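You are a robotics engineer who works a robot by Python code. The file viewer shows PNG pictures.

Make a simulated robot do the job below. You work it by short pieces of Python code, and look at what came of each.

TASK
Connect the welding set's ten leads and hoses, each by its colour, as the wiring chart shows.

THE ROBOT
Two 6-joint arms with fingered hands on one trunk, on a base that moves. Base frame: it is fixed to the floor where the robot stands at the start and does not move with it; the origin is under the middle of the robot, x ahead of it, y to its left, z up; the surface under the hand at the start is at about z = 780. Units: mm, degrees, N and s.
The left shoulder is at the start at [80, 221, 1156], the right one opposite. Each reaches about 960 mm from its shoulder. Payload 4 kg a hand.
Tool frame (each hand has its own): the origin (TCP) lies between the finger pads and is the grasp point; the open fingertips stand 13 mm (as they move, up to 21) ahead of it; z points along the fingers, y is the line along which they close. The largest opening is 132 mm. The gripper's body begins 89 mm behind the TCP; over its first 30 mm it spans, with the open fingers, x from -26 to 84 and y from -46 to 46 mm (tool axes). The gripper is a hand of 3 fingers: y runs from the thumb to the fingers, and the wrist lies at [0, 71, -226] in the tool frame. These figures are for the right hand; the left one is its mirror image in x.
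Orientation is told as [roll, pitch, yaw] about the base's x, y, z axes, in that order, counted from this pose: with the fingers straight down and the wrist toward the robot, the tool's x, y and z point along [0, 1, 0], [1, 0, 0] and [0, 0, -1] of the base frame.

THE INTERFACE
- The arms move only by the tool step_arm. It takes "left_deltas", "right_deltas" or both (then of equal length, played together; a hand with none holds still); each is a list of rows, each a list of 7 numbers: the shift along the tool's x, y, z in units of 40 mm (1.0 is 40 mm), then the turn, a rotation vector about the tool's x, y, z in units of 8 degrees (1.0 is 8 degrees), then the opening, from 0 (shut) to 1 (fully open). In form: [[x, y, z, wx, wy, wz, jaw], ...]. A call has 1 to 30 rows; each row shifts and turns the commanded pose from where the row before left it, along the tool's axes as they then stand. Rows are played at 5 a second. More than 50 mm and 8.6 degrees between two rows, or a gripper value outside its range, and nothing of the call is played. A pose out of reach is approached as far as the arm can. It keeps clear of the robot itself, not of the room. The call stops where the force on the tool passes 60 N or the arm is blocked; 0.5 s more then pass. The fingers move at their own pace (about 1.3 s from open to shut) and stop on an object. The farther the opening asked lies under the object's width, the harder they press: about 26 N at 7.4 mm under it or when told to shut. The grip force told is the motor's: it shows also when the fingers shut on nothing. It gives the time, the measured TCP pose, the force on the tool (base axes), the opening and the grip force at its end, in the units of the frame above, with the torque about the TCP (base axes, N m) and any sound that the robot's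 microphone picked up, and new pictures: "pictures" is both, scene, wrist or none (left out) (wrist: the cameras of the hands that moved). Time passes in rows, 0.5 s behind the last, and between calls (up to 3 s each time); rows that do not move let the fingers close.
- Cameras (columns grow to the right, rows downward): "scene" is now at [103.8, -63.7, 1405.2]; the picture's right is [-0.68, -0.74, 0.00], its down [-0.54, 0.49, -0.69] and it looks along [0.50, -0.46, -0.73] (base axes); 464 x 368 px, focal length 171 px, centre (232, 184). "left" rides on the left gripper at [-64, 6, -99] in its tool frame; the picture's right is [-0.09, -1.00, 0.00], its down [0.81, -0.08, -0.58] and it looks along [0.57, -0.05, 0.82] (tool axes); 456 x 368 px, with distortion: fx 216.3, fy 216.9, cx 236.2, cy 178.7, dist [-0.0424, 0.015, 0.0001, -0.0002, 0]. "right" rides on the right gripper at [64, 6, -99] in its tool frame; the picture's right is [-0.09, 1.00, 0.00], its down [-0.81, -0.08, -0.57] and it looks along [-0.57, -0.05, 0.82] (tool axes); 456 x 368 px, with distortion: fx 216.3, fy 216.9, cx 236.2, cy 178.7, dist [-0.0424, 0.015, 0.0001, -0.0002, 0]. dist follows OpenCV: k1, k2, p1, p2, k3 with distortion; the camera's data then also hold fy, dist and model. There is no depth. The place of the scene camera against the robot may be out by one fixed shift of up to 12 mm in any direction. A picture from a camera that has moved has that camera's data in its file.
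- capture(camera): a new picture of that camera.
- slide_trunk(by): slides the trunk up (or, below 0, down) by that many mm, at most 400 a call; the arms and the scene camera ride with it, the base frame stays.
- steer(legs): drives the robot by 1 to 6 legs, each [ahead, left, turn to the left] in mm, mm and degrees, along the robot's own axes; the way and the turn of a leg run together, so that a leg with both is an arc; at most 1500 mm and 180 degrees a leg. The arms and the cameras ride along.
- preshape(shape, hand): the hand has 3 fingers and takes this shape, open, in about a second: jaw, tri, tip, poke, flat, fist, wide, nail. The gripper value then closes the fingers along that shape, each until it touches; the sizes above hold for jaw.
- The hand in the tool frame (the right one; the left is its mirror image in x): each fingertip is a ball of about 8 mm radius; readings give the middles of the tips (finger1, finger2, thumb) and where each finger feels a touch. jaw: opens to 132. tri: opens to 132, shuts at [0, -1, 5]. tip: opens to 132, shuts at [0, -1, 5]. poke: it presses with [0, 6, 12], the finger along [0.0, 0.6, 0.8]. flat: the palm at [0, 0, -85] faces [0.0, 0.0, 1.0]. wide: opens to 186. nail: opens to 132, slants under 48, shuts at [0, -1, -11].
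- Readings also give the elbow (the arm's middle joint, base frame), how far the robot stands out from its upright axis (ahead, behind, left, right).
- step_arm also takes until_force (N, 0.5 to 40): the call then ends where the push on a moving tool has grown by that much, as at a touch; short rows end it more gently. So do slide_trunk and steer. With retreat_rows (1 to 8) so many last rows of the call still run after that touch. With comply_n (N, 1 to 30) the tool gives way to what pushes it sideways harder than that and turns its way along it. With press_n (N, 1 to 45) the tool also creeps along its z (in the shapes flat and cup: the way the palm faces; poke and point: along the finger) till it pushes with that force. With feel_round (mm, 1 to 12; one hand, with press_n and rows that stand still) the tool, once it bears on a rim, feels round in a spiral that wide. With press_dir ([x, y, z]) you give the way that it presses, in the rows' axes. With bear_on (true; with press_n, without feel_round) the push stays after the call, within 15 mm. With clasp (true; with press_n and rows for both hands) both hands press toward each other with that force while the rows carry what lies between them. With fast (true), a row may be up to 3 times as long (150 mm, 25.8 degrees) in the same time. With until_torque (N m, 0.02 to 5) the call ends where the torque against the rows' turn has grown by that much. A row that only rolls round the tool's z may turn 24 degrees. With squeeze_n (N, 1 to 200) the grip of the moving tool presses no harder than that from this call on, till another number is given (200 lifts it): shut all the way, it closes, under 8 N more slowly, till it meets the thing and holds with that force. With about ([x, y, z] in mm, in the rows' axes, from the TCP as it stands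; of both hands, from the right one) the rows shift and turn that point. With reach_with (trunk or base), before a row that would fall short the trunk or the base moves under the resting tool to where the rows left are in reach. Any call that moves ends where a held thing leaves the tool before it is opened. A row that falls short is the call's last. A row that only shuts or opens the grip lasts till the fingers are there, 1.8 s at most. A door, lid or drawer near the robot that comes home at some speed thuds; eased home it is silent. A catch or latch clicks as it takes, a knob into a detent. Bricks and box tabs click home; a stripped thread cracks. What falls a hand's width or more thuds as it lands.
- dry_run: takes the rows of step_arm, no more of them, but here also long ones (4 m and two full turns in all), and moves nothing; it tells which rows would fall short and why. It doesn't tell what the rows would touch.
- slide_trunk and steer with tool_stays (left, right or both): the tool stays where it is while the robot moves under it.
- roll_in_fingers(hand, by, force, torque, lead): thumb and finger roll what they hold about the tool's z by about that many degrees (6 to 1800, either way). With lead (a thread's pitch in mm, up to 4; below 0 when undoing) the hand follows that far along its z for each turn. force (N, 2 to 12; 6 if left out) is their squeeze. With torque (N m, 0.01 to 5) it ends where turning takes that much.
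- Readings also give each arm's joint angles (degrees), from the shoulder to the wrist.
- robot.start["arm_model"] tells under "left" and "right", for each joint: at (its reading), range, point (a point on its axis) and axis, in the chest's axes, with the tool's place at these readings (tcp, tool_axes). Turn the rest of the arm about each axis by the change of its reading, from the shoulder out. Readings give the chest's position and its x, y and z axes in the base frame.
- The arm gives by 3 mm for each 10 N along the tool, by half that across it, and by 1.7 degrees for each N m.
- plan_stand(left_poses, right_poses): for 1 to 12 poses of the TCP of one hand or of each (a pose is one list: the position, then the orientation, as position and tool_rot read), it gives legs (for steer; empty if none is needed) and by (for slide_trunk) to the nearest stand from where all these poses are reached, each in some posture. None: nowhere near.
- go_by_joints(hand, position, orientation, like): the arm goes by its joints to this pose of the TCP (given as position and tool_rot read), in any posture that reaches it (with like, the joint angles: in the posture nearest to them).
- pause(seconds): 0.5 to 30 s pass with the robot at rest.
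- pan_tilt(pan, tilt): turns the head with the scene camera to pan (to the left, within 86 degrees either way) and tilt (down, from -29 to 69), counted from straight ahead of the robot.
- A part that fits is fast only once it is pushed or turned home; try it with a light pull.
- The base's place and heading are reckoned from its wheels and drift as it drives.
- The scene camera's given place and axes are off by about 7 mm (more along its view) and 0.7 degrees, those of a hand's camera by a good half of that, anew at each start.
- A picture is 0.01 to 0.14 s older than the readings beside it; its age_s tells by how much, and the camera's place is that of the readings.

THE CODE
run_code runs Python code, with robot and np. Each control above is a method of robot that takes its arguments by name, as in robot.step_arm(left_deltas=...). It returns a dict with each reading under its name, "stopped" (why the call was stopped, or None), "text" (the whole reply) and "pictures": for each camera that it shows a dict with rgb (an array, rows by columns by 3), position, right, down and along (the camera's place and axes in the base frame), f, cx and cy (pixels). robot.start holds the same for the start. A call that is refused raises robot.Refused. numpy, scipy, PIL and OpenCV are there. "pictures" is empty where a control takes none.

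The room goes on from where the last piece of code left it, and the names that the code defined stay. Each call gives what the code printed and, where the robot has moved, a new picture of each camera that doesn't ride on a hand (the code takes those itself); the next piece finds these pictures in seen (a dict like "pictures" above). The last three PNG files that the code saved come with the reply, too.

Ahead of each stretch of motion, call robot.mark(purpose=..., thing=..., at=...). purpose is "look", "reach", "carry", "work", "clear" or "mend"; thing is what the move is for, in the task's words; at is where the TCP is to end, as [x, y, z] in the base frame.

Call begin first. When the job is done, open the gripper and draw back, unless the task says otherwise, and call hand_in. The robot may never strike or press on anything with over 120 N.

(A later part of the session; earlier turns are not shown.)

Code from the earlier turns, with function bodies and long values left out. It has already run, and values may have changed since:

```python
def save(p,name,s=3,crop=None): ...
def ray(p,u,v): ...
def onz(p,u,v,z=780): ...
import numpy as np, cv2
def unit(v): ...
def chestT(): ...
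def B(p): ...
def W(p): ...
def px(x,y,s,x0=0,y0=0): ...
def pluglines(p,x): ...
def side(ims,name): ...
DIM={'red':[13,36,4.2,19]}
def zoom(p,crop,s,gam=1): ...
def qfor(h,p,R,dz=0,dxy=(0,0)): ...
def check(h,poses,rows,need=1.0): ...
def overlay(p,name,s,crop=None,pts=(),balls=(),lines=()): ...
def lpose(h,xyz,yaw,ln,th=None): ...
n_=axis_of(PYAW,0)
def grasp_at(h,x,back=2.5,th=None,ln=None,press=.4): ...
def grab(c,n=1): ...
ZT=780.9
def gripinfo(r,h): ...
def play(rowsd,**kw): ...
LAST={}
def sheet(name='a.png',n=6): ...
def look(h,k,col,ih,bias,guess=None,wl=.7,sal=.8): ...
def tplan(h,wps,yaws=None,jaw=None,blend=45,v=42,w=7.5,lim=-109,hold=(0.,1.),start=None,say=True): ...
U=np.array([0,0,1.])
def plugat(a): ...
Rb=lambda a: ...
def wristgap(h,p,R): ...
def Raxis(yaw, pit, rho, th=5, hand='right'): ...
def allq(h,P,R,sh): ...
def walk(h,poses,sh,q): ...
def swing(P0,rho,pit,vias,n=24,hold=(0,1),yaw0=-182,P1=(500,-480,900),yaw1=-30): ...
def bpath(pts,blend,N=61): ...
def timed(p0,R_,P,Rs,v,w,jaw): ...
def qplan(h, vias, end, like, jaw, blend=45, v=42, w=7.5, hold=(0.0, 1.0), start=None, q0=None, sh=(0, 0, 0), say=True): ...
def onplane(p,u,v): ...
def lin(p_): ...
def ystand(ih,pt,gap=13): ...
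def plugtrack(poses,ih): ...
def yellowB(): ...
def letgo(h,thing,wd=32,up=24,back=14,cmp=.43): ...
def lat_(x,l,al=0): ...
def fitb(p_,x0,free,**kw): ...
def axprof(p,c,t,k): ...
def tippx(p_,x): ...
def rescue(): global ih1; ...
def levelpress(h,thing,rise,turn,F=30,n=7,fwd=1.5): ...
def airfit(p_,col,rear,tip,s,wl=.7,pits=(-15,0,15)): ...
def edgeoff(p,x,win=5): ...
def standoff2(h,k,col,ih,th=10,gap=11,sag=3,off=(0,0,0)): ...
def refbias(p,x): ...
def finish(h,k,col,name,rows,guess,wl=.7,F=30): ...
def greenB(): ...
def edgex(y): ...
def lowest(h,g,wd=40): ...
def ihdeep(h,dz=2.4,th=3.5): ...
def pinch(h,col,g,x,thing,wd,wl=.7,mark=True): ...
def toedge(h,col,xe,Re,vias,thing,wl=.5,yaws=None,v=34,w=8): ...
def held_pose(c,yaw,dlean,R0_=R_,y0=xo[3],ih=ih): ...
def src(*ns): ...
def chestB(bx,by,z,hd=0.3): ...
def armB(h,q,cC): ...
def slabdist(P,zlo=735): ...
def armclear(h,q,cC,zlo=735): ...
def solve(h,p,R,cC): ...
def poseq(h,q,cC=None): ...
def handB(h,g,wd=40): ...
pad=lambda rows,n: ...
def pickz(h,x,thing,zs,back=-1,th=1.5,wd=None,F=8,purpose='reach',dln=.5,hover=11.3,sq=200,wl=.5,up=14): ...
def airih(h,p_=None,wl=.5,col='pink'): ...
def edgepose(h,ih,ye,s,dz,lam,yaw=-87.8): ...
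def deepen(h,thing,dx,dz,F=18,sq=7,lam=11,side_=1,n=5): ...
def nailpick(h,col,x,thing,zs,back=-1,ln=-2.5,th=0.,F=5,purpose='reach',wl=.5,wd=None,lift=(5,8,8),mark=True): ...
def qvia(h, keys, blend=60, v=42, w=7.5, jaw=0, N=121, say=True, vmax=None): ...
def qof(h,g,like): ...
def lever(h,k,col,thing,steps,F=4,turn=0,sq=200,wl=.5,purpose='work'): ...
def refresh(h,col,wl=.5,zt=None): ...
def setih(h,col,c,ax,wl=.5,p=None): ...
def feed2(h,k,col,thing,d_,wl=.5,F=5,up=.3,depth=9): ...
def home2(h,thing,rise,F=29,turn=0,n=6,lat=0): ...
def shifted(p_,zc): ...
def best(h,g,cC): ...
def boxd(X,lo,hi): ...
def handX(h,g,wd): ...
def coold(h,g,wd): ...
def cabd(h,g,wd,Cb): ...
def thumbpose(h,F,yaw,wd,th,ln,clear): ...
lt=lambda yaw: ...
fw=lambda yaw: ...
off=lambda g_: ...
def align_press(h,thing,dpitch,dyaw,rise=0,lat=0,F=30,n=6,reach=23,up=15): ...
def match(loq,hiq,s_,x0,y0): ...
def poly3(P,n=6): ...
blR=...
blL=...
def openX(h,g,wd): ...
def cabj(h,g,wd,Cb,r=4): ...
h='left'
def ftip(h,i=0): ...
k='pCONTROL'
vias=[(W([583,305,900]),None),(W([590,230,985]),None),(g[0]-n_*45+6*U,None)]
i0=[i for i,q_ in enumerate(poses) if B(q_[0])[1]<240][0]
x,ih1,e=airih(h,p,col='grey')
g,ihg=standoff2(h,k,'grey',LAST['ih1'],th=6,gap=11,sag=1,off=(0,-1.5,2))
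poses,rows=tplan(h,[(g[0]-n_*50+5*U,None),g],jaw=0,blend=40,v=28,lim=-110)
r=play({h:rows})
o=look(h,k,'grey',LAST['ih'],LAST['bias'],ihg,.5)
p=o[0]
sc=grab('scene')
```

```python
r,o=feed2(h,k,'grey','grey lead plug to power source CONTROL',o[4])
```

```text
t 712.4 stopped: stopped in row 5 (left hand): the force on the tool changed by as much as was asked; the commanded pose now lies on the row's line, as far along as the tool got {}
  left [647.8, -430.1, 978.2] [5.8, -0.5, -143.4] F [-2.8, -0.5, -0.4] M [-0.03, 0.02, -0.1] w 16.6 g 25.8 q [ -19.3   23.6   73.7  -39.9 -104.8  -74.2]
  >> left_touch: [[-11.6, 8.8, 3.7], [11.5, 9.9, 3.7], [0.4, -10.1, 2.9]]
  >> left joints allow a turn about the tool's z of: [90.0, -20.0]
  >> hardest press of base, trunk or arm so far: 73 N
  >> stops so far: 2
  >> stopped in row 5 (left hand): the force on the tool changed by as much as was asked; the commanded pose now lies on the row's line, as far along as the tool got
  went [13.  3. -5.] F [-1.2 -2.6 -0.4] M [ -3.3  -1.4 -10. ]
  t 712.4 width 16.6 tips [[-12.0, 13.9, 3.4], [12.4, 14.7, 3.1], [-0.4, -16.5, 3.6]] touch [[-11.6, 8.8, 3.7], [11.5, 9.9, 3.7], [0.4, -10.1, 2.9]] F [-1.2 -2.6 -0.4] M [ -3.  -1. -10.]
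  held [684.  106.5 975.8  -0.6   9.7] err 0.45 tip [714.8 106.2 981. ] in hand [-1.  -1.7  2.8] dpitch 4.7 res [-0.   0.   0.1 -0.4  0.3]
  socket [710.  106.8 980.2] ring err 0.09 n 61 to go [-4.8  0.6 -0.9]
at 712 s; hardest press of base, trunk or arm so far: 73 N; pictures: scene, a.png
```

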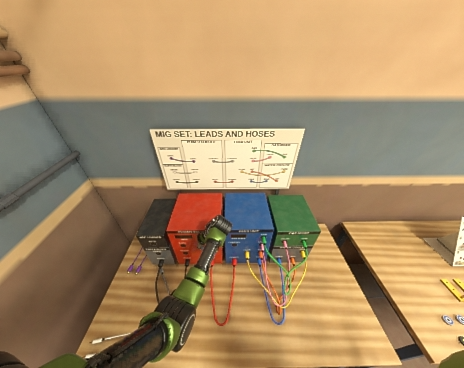

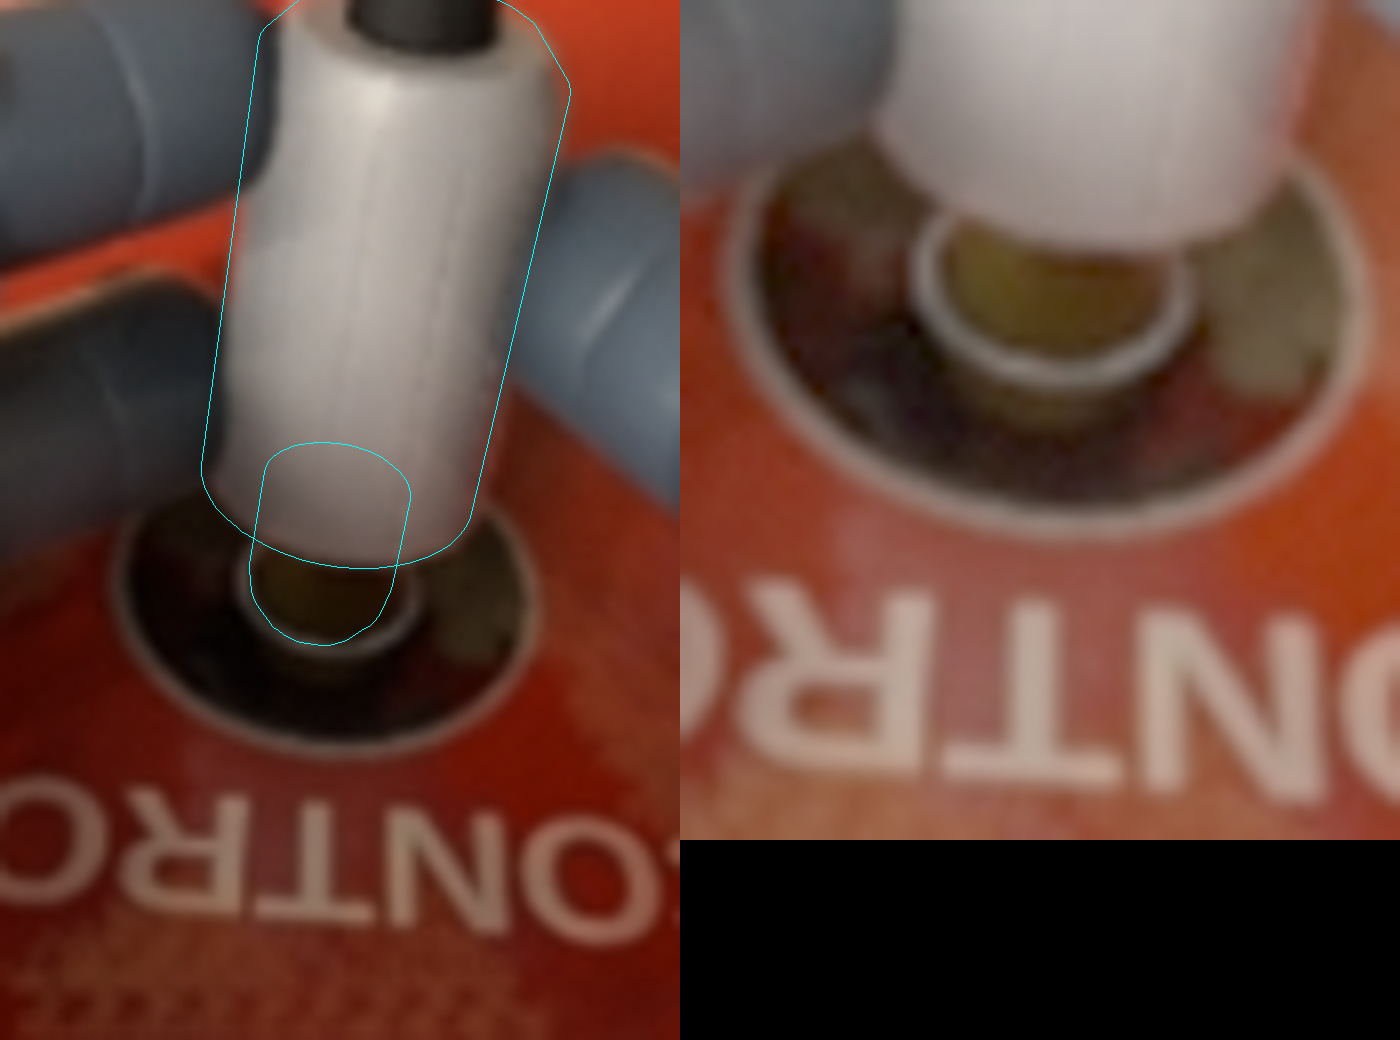

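```python
thing='grey lead plug to power source CONTROL'
r,o=lever(h,k,'grey',thing,[(0,-.6,1.6),(0,-.5,1.6),(0,-.3,1.2)],F=5); sheet(n=3)
```

```text
t 713.4 stopped: None {}
  left [647.9, -431.2, 980.7] [5.6, -0.4, -143.2] F [-3.3, 2.0, -5.3] M [0.05, 0.06, -0.06] w 16.5 g 25.4 q [ -19.4   23.9   73.6  -40.  -105.2  -74.5]
  >> left_touch: [[-11.2, 8.9, 3.7], [11.3, 10.0, 4.9], [0.5, -10.0, 3.7]]
  >> left joints allow a turn about the tool's z of: [90.0, -20.0]
  >> hardest press of base, trunk or arm so far: 73 N
  >> stops so far: 2
  t 713.4 width 16.5 tips [[-12.0, 13.9, 3.4], [11.5, 15.0, 5.5], [-0.5, -15.5, 4.2]] touch [[-11.2, 8.9, 3.7], [11.3, 10.0, 4.9], [0.5, -10.0, 3.7]] F [-3.5 -1.6 -5.3] M [-2.  8. -6.]
  went [ 0.3 -0.2  2. ] None
  held [684.3 106.5 977.4  -1.5   7.1] err 0.43 tip [715.3 105.7 981.2] in hand [-1.  -1.6  3.2] dpitch 2.5 res [-0.   0.   0.1 -0.3  0.1]
  socket [710.4 107.  980. ] ring err 0.08 n 58 to go [-4.9  1.3 -1.3]
at 714 s; hardest press of base, trunk or arm so far: 73 N; pictures: scene, a.png
```

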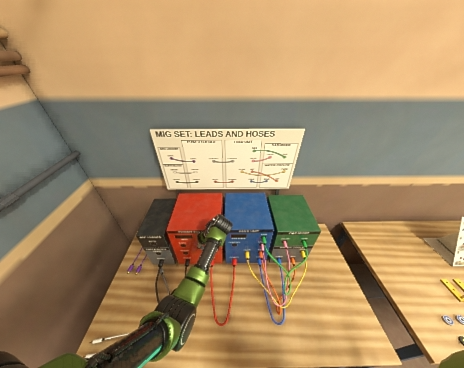

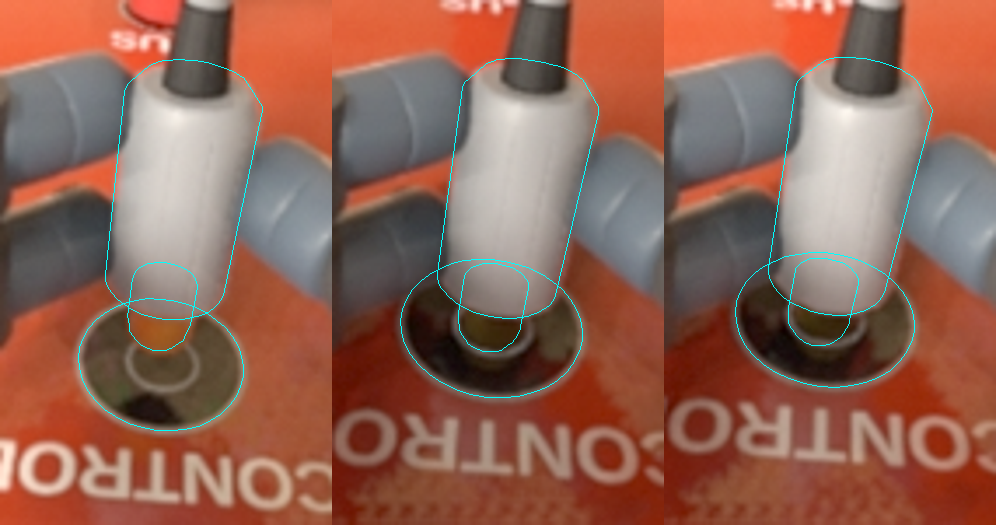

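```python
r,o=lever(h,k,'grey',thing,[(0,-.8,1.3),(0,-.8,1.2),(0,-.4,.8)],F=9); sheet(n=3)
```

```text
t 714.6 stopped: None {}
  left [649.0, -433.0, 981.6] [5.4, -0.3, -143.2] F [-1.8, 4.3, -5.5] M [0.11, 0.12, 0.0] w 16.6 g 26.3 q [ -19.4   24.5   73.   -40.  -105.5  -74.5]
  >> left_touch: [[-10.9, 9.4, 3.7], [11.7, 9.1, 5.7], [0.7, -10.8, 3.4]]
  >> left joints allow a turn about the tool's z of: [90.0, -20.0]
  >> hardest press of base, trunk or arm so far: 73 N
  >> stops so far: 2
  t 714.6 width 16.6 tips [[-12.0, 13.9, 3.4], [11.7, 15.1, 4.9], [-0.5, -15.5, 4.2]] touch [[-10.9, 9.4, 3.7], [11.7, 9.1, 5.7], [0.7, -10.8, 3.4]] F [-4.6  0.9 -5.5] M [-4. 16.  0.]
  went [ 2.2 -0.3  0.9] None
  held [686.9 106.5 977.8   1.3   5. ] err 0.63 tip [718.  107.3 980.5] in hand [-1.  -2.1  3.7] dpitch 0.7 res [ 0.   0.   0.  -0.2  0. ]
  socket [710.7 107.1 979.2] ring err 0.08 n 54 to go [-7.2 -0.1 -1.4]
at 715 s; hardest press of base, trunk or arm so far: 73 N; pictures: scene, a.png
```

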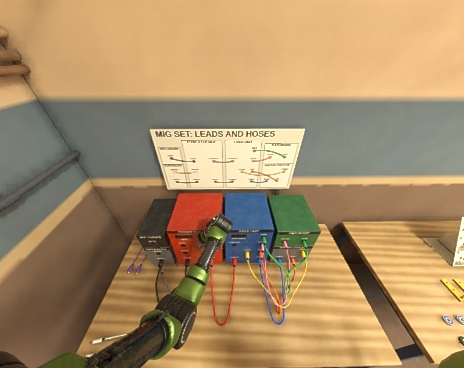

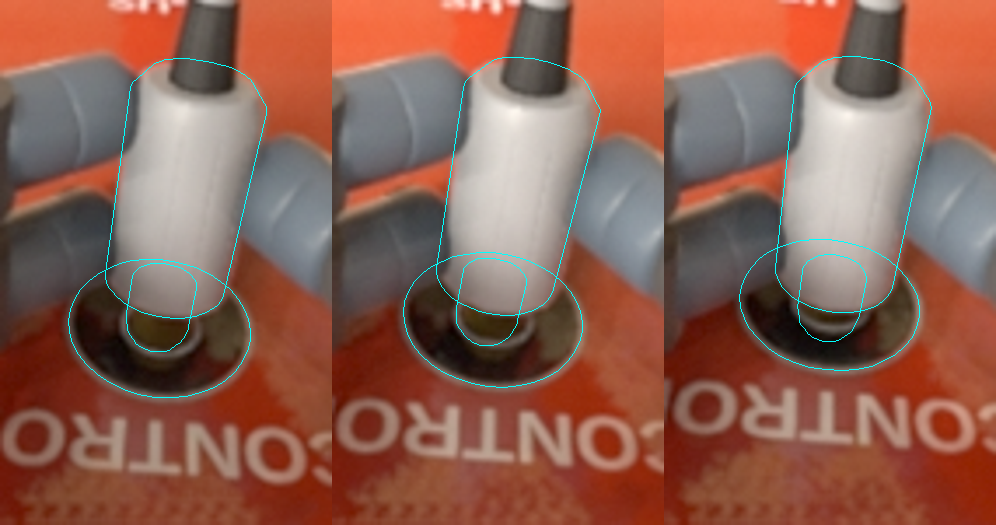

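```python
r=home2(h,thing,1.5,F=28,n=8,turn=-.7)
```

```text
t 716.8 stopped: None {'heard': 'snap'}
  left [652.5, -438.6, 984.1] [4.4, -0.1, -143.5] F [-12.9, 21.1, -6.3] M [-0.02, -0.01, -0.28] w 16.9 g 25.4 q [ -18.9   26.9   69.2  -39.8 -104.8  -75. ]
  >> left_mean force: [-10.56, 16.58, -6.36]
  >> left_touch: [[-11.3, 8.7, 3.8], [14.4, 10.6, 5.3], [-0.4, -10.3, 3.6]]
  >> right_mean force: [-0.05, 0.16, 0.12]
  >> left joints allow a turn about the tool's z of: [90.0, -20.0]
  >> heard: snap
  >> hardest press of base, trunk or arm so far: 73 N
  >> stops so far: 2
  t 716.8 width 16.9 tips [[-12.0, 13.9, 3.4], [11.7, 15.1, 4.9], [-0.9, -15.6, 3.0]] touch [[-11.3, 8.7, 3.8], [14.4, 10.6, 5.3], [-0.4, -10.3, 3.6]] F [-24.7   1.1  -6.3] M [ -0.  -2. -28.]
  went [ 6.2 -0.1  2.6] snap
t 717.6 stopped: None {}
  left [651.6, -438.9, 984.4] [5.2, -0.1, -143.1] F [3.9, -0.1, -6.0] M [0.11, 0.03, -0.08] w 16.7 g 26.0 q [ -19.3   25.4   71.9  -40.2 -105.5  -74.7]
  >> left_touch: [[-10.4, 9.2, 3.2], [13.0, 10.0, 4.4], [0.4, -9.9, 3.1]]
  >> left joints allow a turn about the tool's z of: [90.0, -20.0]
  >> hardest press of base, trunk or arm so far: 73 N
  >> stops so far: 2
  pull: commanded 16.3, went [-0.1 -0.4  0.4] F [ 2.3  3.2 -6. ] width 16.7
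at 718 s; hardest press of base, trunk or arm so far: 73 N; pictures: scene, a.png
```

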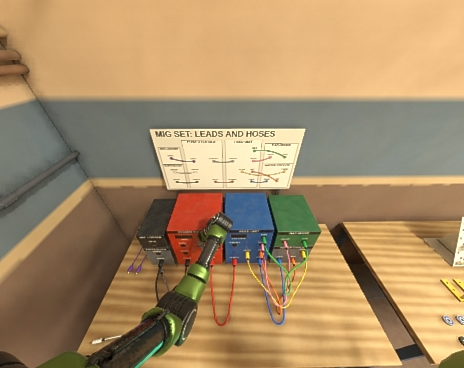

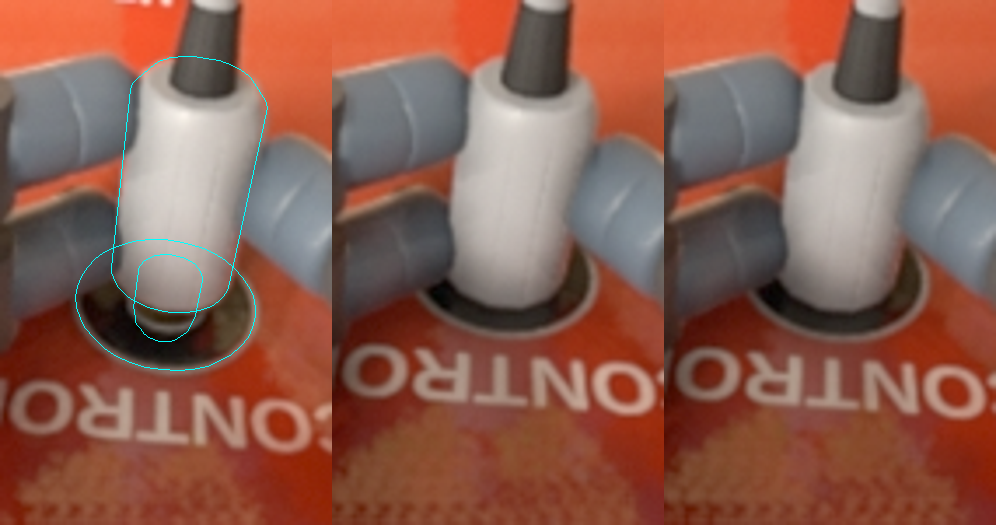

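```python
r=letgo(h,thing,wd=36,up=28,back=22)
gl=lpose(h,[585,320,0],15,0,5); gl[0][2]=960
poses,rows=tplan(h,[(W([630,190,1020]),None),gl],jaw=36/132,blend=60,v=40,lim=-110); check(h,poses,rows,.5)
print([(B(q_[0]).round(0).tolist(),round(wristgap(h,*q_)[0])) for q_ in poses])
robot.mark(purpose='reach',thing='second plug of grey lead',at=gl[0].round().tolist())
r=play({h:rows}); p=grab(h); sc=grab('scene'); side([overlay(p,None,2),zoom(sc,(110,230,260,368),6,.8)],'a.png')
```

```text
t 720.9 stopped: None {}
  left [636.4, -417.9, 1012.6] [5.4, -0.1, -143.1] F [-1.2, 0.5, 0.2] M [0.01, -0.01, 0.0] w 37.1 g 0.1 q [ -20.2   22.    81.9  -41.5 -111.   -78.3]
  >> left joints allow a turn about the tool's z of: [90.0, 0.0]
  >> hardest press of base, trunk or arm so far: 73 N
  >> stops so far: 2
  max tilt 4 left margin 5.5 end q [   5.    7.   94.  -41. -100.  -86.]
[([663.0, 114.0, 1014.0], 31), ([648.0, 147.0, 1016.0], 51), ([634.0, 182.0, 1015.0], 61), ([622.0, 215.0, 1007.0], 58), ([610.0, 248.0, 993.0], 60), ([599.0, 280.0, 979.0], 65), ([589.0, 307.0, 966.0], 71), ([585.0, 320.0, 960.0], 73)]
t 723.0 stopped: None {}
  left [769.0, -225.1, 957.6] [4.5, 0.0, -130.8] F [-0.4, 0.1, -0.7] M [0.01, -0.01, 0.0] w 37.1 g 0.1 q [   5.     6.2   94.3  -40.9 -100.7  -86.5]
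  >> left joints allow a turn about the tool's z of: [80.0, -20.0]
  >> hardest press of base, trunk or arm so far: 73 N
  >> stops so far: 2
at 723 s; hardest press of base, trunk or arm so far: 73 N; pictures: scene, a.png
```

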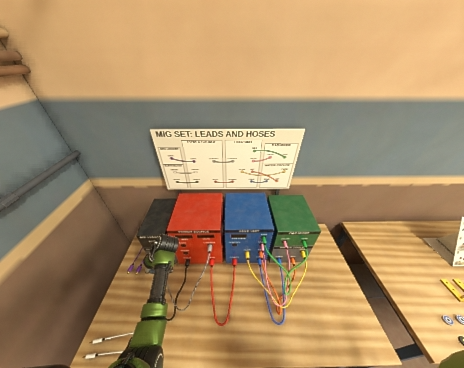

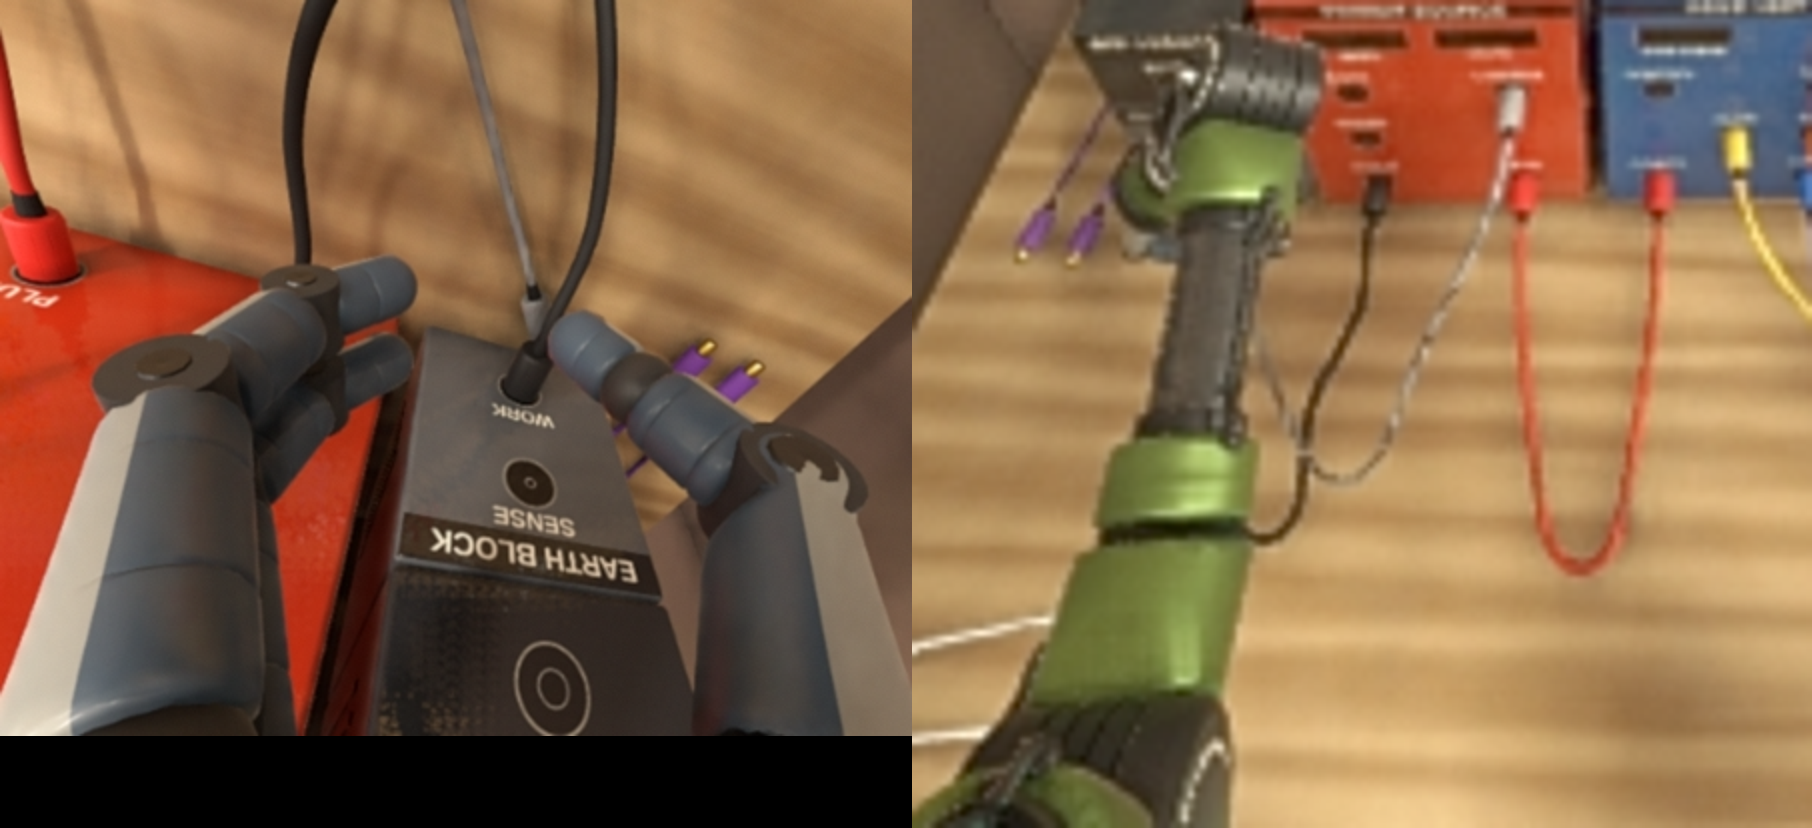

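```python
pG=p; scG=sc
im=zoom(p,(130,0,330,200),5,.6); im.save('a.png')
zoom(sc,(155,250,225,330),12,.8).save('b.png')
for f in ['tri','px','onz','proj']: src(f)
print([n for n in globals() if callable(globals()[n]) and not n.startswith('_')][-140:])
```

```text
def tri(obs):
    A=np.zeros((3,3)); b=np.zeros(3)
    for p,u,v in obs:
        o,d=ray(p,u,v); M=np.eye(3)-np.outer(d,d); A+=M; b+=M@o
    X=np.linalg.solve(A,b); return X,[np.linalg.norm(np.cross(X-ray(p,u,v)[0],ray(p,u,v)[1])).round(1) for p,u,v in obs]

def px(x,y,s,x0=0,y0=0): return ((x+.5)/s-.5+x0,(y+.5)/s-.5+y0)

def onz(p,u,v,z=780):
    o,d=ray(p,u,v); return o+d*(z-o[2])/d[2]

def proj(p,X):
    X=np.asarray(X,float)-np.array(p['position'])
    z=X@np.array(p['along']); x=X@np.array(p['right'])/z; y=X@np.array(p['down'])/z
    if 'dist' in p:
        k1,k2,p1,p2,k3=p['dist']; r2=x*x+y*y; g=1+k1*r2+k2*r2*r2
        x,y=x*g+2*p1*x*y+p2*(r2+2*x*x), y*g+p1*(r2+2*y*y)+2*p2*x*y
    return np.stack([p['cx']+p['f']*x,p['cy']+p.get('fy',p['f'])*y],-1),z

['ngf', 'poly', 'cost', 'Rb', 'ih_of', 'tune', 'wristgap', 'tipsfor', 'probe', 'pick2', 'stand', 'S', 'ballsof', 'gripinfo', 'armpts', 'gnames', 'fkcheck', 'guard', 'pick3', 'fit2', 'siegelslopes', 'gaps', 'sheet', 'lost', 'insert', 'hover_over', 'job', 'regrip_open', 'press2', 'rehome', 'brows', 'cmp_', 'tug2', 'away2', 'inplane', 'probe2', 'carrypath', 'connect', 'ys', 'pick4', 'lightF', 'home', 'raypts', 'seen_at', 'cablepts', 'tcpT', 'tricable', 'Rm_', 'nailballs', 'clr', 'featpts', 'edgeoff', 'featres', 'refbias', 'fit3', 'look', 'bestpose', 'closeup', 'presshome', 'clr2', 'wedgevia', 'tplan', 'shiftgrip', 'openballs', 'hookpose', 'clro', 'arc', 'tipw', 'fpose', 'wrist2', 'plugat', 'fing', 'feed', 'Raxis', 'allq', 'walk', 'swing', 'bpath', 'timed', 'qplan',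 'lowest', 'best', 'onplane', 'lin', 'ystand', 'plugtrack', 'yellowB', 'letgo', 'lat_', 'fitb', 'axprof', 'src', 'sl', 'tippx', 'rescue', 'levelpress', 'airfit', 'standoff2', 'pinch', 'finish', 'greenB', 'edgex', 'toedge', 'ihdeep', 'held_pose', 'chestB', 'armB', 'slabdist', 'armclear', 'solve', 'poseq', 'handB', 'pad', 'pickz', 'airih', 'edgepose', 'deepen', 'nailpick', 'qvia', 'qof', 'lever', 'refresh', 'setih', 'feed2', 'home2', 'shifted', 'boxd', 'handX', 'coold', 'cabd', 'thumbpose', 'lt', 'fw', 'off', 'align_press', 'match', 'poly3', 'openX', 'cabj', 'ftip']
at 723 s; hardest press of base, trunk or arm so far: 73 N; pictures: a.png, b.png
```

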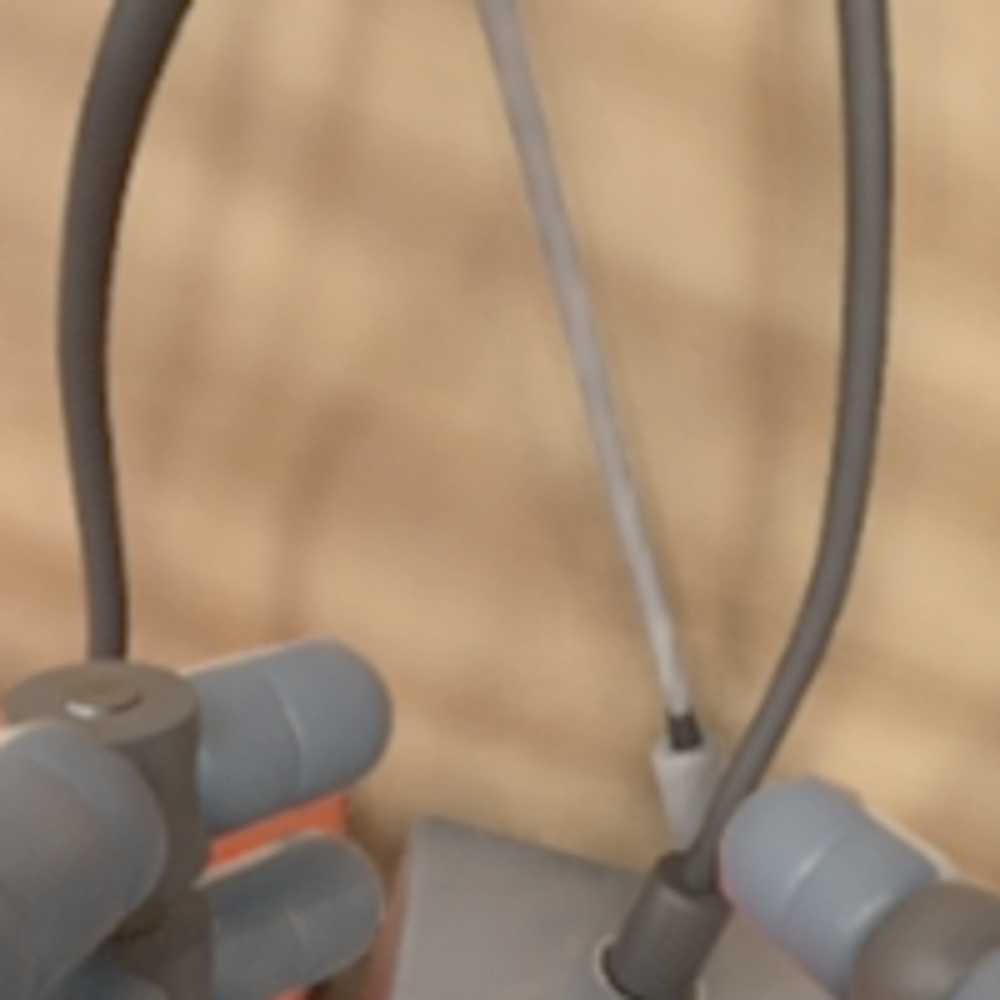

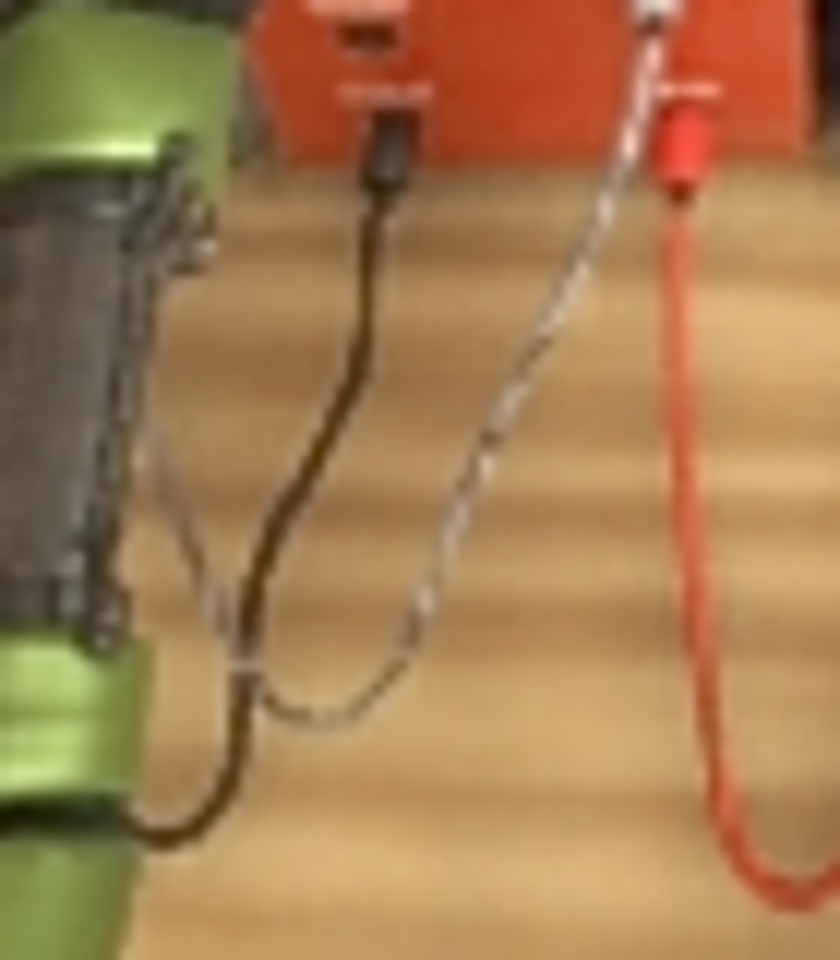

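```python
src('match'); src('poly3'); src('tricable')
hp=[px(x,y,5,130,0) for x,y in [(495,0),(540,180),(590,360),(640,560),(680,715),(686,755)]]
sp=[px(x,y,12,155,250) for x,y in [(150,440),(185,540),(215,620),(245,665),(280,708),(325,722)]]
for u in hp: print('hand',[B(onz(p,*u,z)).round(0).tolist() for z in (785,800,820,840)])
for u in sp: print('scene',[B(onz(sc,*u,z)).round(0).tolist() for z in (785,800,820,840,860)])
# black legs overlay
L1=[W(a[:3]) for a in blL]; L2=[W(a[:3]) for a in blR]
side([overlay(p,None,2,lines=[L1,L2]),overlay(sc,None,9,(155,250,225,330),lines=[L1,L2])],'a.png')
```

```text
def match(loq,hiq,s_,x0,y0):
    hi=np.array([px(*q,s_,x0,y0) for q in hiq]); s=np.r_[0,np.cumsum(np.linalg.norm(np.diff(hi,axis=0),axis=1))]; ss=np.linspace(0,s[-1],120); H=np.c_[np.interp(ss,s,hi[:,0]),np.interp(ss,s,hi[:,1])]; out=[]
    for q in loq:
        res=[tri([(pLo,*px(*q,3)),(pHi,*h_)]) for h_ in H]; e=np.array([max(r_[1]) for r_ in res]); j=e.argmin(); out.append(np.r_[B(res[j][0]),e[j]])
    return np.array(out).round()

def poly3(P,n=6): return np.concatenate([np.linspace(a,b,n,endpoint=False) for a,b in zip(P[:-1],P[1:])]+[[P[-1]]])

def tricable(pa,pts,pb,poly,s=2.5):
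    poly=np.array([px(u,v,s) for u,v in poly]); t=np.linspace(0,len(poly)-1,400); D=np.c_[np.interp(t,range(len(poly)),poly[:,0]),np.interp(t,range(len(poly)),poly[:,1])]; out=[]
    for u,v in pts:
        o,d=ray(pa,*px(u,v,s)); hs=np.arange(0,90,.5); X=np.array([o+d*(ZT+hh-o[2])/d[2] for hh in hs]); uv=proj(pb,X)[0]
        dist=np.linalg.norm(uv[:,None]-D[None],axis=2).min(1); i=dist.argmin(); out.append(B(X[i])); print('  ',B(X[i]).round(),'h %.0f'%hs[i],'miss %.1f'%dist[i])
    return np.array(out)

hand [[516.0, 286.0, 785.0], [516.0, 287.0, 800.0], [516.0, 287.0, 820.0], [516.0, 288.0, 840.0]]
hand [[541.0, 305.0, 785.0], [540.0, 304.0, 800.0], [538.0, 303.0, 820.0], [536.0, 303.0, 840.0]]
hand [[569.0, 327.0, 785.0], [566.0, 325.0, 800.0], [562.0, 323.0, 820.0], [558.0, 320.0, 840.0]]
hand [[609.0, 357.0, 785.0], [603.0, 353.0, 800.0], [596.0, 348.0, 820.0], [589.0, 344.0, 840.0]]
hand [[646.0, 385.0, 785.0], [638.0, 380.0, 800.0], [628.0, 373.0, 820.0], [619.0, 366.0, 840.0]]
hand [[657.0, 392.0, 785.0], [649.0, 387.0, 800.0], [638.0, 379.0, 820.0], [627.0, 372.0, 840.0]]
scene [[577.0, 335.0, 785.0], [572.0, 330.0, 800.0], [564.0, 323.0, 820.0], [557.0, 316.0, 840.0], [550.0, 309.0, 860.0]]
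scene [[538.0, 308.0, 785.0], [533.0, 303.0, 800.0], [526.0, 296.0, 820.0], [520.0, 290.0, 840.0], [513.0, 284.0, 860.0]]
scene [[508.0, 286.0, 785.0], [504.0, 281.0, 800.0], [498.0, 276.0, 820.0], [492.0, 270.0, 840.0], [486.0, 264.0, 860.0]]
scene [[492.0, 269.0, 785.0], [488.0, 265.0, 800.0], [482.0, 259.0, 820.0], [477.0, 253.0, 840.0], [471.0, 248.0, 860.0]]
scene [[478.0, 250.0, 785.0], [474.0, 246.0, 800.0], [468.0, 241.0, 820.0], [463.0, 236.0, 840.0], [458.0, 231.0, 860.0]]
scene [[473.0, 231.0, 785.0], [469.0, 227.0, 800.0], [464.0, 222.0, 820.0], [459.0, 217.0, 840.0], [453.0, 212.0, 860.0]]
at 723 s; hardest press of base, trunk or arm so far: 73 N; pictures: a.png
```

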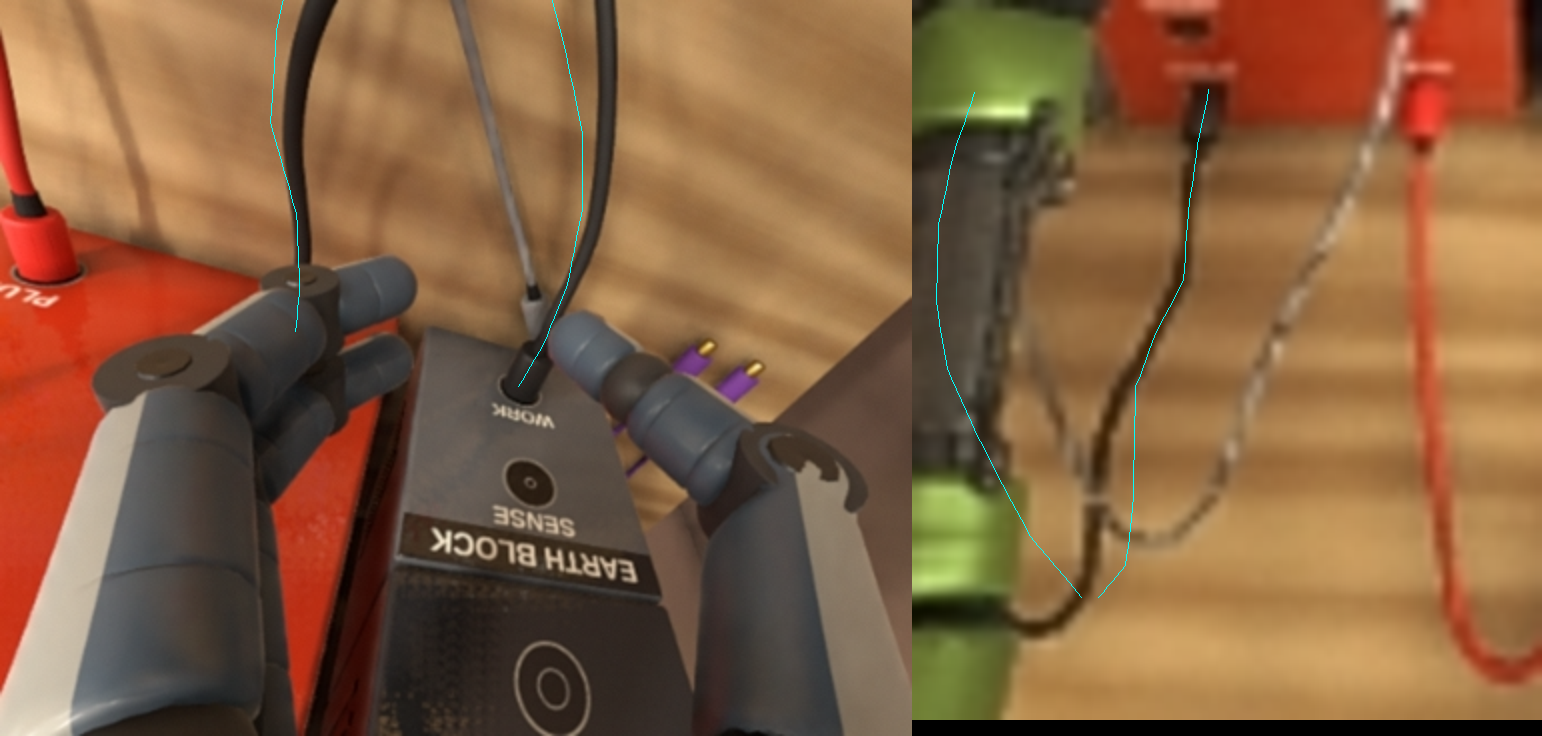

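```python
# reach check for the later pick
for c_,yw in [((540,495),75),((564,488),70),((514,398),75)]:
    x=np.r_[c_,ZT+9.9,yw,0,DIM['grey']]; gg=grasp_at(h,x,back=-.5,th=1.2,ln=0); print(c_,yw,qfor(h,*gg),wristgap(h,*gg))
gc=lpose(h,[583,338,0],37,0,6); gc[0][2]=852
poses,rows=tplan(h,[(W([580,332,900]),None),gc],jaw=30/132,blend=30,v=32,lim=-110); check(h,poses,rows,.5)
print([(B(q_[0]).round(0).tolist(),round(wristgap(h,*q_)[0]),cabj(h,q_,30,blL),cabj(h,q_,30,blR)) for q_ in poses])
robot.mark(purpose='mend',thing='grey lead cord',at=(gc[0]-40*U).round().tolist())
r=play({h:rows}); p=grab(h); pG2=p; save(p,'a.png',2.5)
```

```text
(540, 495) 75 (-99, None) (np.float64(45.92781550842989), np.float64(1025.4738503035924))
(564, 488) 70 (-99, None) (np.float64(34.329373323798436), np.float64(1031.4854320099917))
(514, 398) 75 (14.3, array([  21.,   17.,   51.,  -24., -101.,  -34.])) (np.float64(71.38125120112923), np.float64(1020.5544814109883))
  max tilt 0 left margin 15.4 end q [  7.  12.  68. -37. -97. -57.]
[([581.0, 323.0, 944.0], 75, 101.5, 87.6), ([581.0, 329.0, 915.0], 71, 73.0, 74.9), ([581.0, 333.0, 888.0], 65, 45.9, 65.6), ([582.0, 337.0, 863.0], 60, 22.7, 58.1), ([583.0, 338.0, 852.0], 57, 12.5, 54.0)]
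t 724.5 stopped: None {}
  left [786.6, -218.0, 856.2] [6.2, -0.5, -109.1] F [0.2, 0.5, 1.2] M [0.0, -0.03, 0.02] w 29.8 g 0.0 q [  7.4  12.1  69.4 -36.9 -97.  -58.1]
  >> left joints allow a turn about the tool's z of: [100.0, -240.0]
  >> hardest press of base, trunk or arm so far: 73 N
  >> stops so far: 2
at 724 s; hardest press of base, trunk or arm so far: 73 N; pictures: scene, a.png
```

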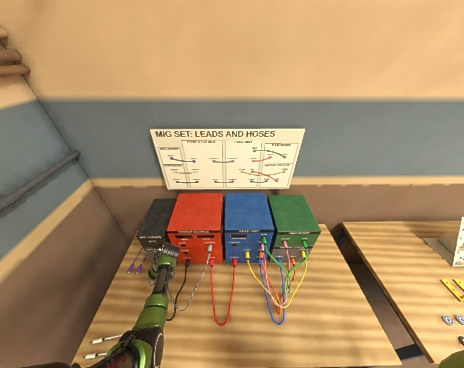

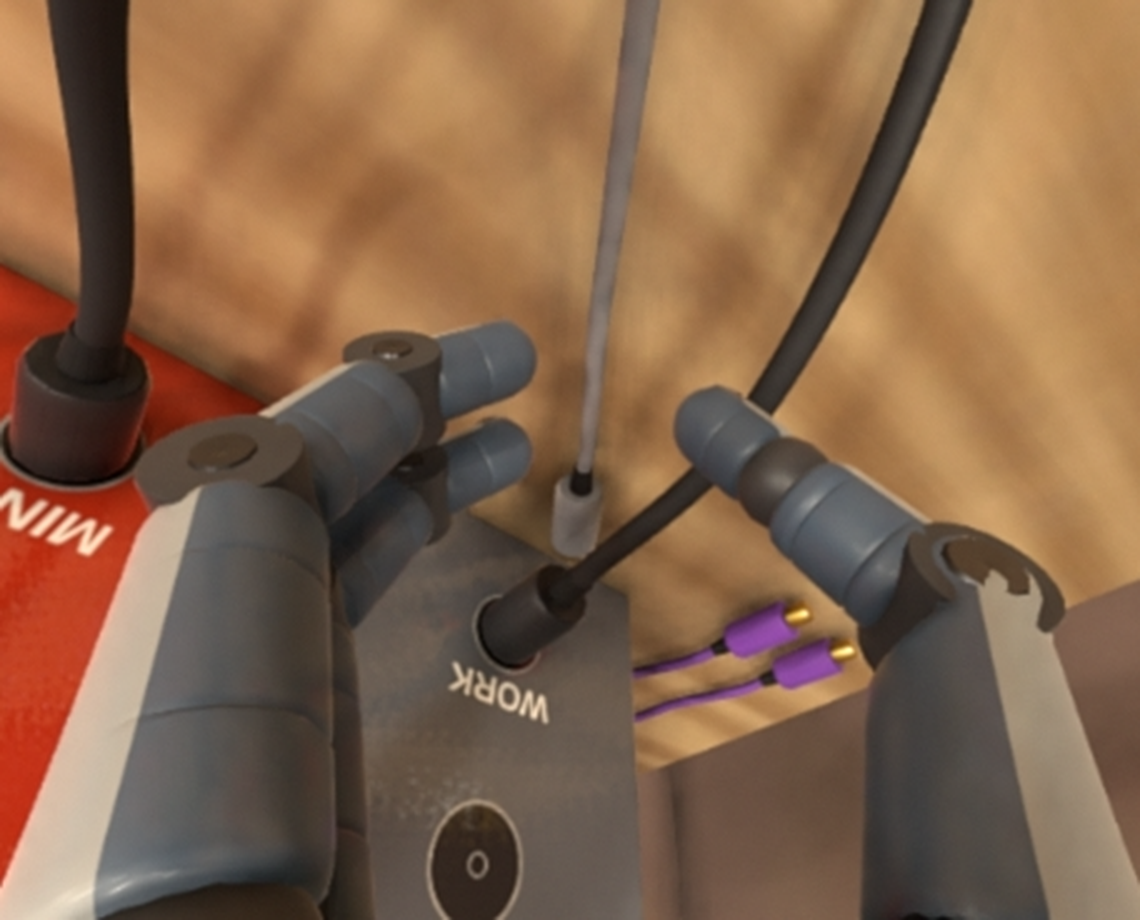

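```python
from scipy.ndimage import map_coordinates
def cordscan(p,pts,half=14,chan=None):
    a=p['rgb'].astype(float); f=(a[...,0]-a[...,2])/(a.sum(2)+30) if chan is None else chan(a); out=[]
    pts=np.array(pts,float)
    for i,(u,v) in enumerate(pts):
        t=unit(pts[min(i+1,len(pts)-1)]-pts[max(i-1,0)]); nrm=np.array([t[1],-t[0]]); s=np.linspace(-half,half,113)
        pr=np.mean([map_coordinates(f,[v+s*nrm[1]+k*t[1],u+s*nrm[0]+k*t[0]],order=1,mode='nearest') for k in (-3,-2,-1,0,1,2,3)],0)
        bg=np.interp(s,[-half,half],[pr[:10].mean(),pr[-10:].mean()]); d=bg-pr; m=d>d.max()*.5; j=d.argmax(); l=j; rr=j
        while l>0 and m[l-1]: l-=1
        while rr<len(s)-1 and m[rr+1]: rr+=1
        e1=np.array([u,v])+nrm*(s[l]-.125); e2=np.array([u,v])+nrm*(s[rr]+.125); d1=ray(p,*e1)[1]; d2=ray(p,*e2)[1]
        out.append((unit(d1+d2),np.linalg.norm(unit(d1)-unit(d2))))
    return out
for pp,pts in [(pG2,[px(x,y,2.5) for x,y in [(640,15),(630,90),(618,170),(607,250),(598,330),(590,410),(586,450)]]),(pG,[px(x,y,5,130,0) for x,y in [(500,25),(520,100),(540,180),(565,270),(590,360),(640,560),(672,690)]])]:
    o_=cordscan(pp,pts); d0,w0=o_[-1]; t0=(ZT+10.5-pp['position'][2])/d0[2]; print('diam',w0*t0)
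    for dd,w_ in o_: print('  ',[B(pp['position']+dd*D_/w_).round(0).tolist() for D_ in (5.5,6,6.5)])
for c_,yw in [((540,495),75),((564,470),65),((590,450),58),((500,490),85)]:
    x=np.r_[c_,ZT+9.9,yw,0,DIM['grey']]; gg=grasp_at(h,x,back=-.5,th=1.2,ln=0); print(c_,yw,[(dz,qfor(h,*gg,dz)[0]) for dz in (0,-30,-60,-100)])
print(chestT()[0])
```

```text
diam 6.5877063839482135
   [[531.0, 298.0, 822.0], [530.0, 299.0, 811.0], [530.0, 299.0, 799.0]]
   [[541.0, 306.0, 811.0], [541.0, 308.0, 799.0], [542.0, 309.0, 787.0]]
   [[552.0, 314.0, 819.0], [554.0, 316.0, 807.0], [556.0, 318.0, 796.0]]
   [[570.0, 327.0, 806.0], [573.0, 331.0, 793.0], [577.0, 334.0, 781.0]]
   [[587.0, 339.0, 811.0], [592.0, 343.0, 799.0], [597.0, 348.0, 787.0]]
   [[605.0, 353.0, 818.0], [611.0, 359.0, 806.0], [618.0, 364.0, 794.0]]
   [[618.0, 363.0, 817.0], [626.0, 370.0, 805.0], [633.0, 376.0, 793.0]]
diam 6.911781809734272
   [[519.0, 290.0, 823.0], [519.0, 289.0, 803.0], [519.0, 289.0, 782.0]]
   [[528.0, 296.0, 822.0], [529.0, 296.0, 802.0], [530.0, 296.0, 781.0]]
   [[537.0, 303.0, 821.0], [539.0, 304.0, 801.0], [541.0, 305.0, 780.0]]
   [[551.0, 313.0, 812.0], [554.0, 315.0, 791.0], [557.0, 317.0, 769.0]]
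   [[560.0, 321.0, 832.0], [564.0, 324.0, 812.0], [568.0, 326.0, 793.0]]
   [[590.0, 344.0, 837.0], [597.0, 349.0, 818.0], [604.0, 353.0, 799.0]]
   [[611.0, 361.0, 844.0], [620.0, 367.0, 825.0], [629.0, 373.0, 807.0]]
(540, 495) 75 [(0, -99), (-30, 19.7), (-60, 12.5), (-100, 5.0)]
(564, 470) 65 [(0, -99), (-30, 22.0), (-60, 15.0), (-100, 7.7)]
(590, 450) 58 [(0, -99), (-30, 21.5), (-60, 17.8), (-100, 10.3)]
(500, 490) 85 [(0, 20.2), (-30, 12.4), (-60, 6.3), (-100, -0.7)]
[ 215.8   -1.7 1528.4]
at 724 s; hardest press of base, trunk or arm so far: 73 N; pictures: none, as the robot has not moved
```

```python
pc=LAST['pics'][0][0]
for pts in ([px(x,y,2) for x,y in [(522,15),(515,80),(508,150),(502,215)]],[px(x,y,2) for x,y in [(596,15),(605,90),(613,160),(619,220)]]):
    o_=cordscan(pc,pts); print([ (round(w_*(790.8-pc['position'][2])/dd[2],2),round(w_*(786-pc['position'][2])/dd[2],2)) for dd,w_ in o_])
side([zoom(pG2,(205,0,285,230),5,.6),zoom(pG,(205,0,290,180),6,.6)],'a.png')
```

```text
[(np.float64(5.54), np.float64(5.81)), (np.float64(5.64), np.float64(5.92)), (np.float64(5.79), np.float64(6.08)), (np.float64(5.94), np.float64(6.24))]
[(np.float64(5.67), np.float64(5.95)), (np.float64(5.93), np.float64(6.22)), (np.float64(6.0), np.float64(6.3)), (np.float64(6.03), np.float64(6.33))]
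at 724 s; hardest press of base, trunk or arm so far: 73 N; pictures: a.png
```

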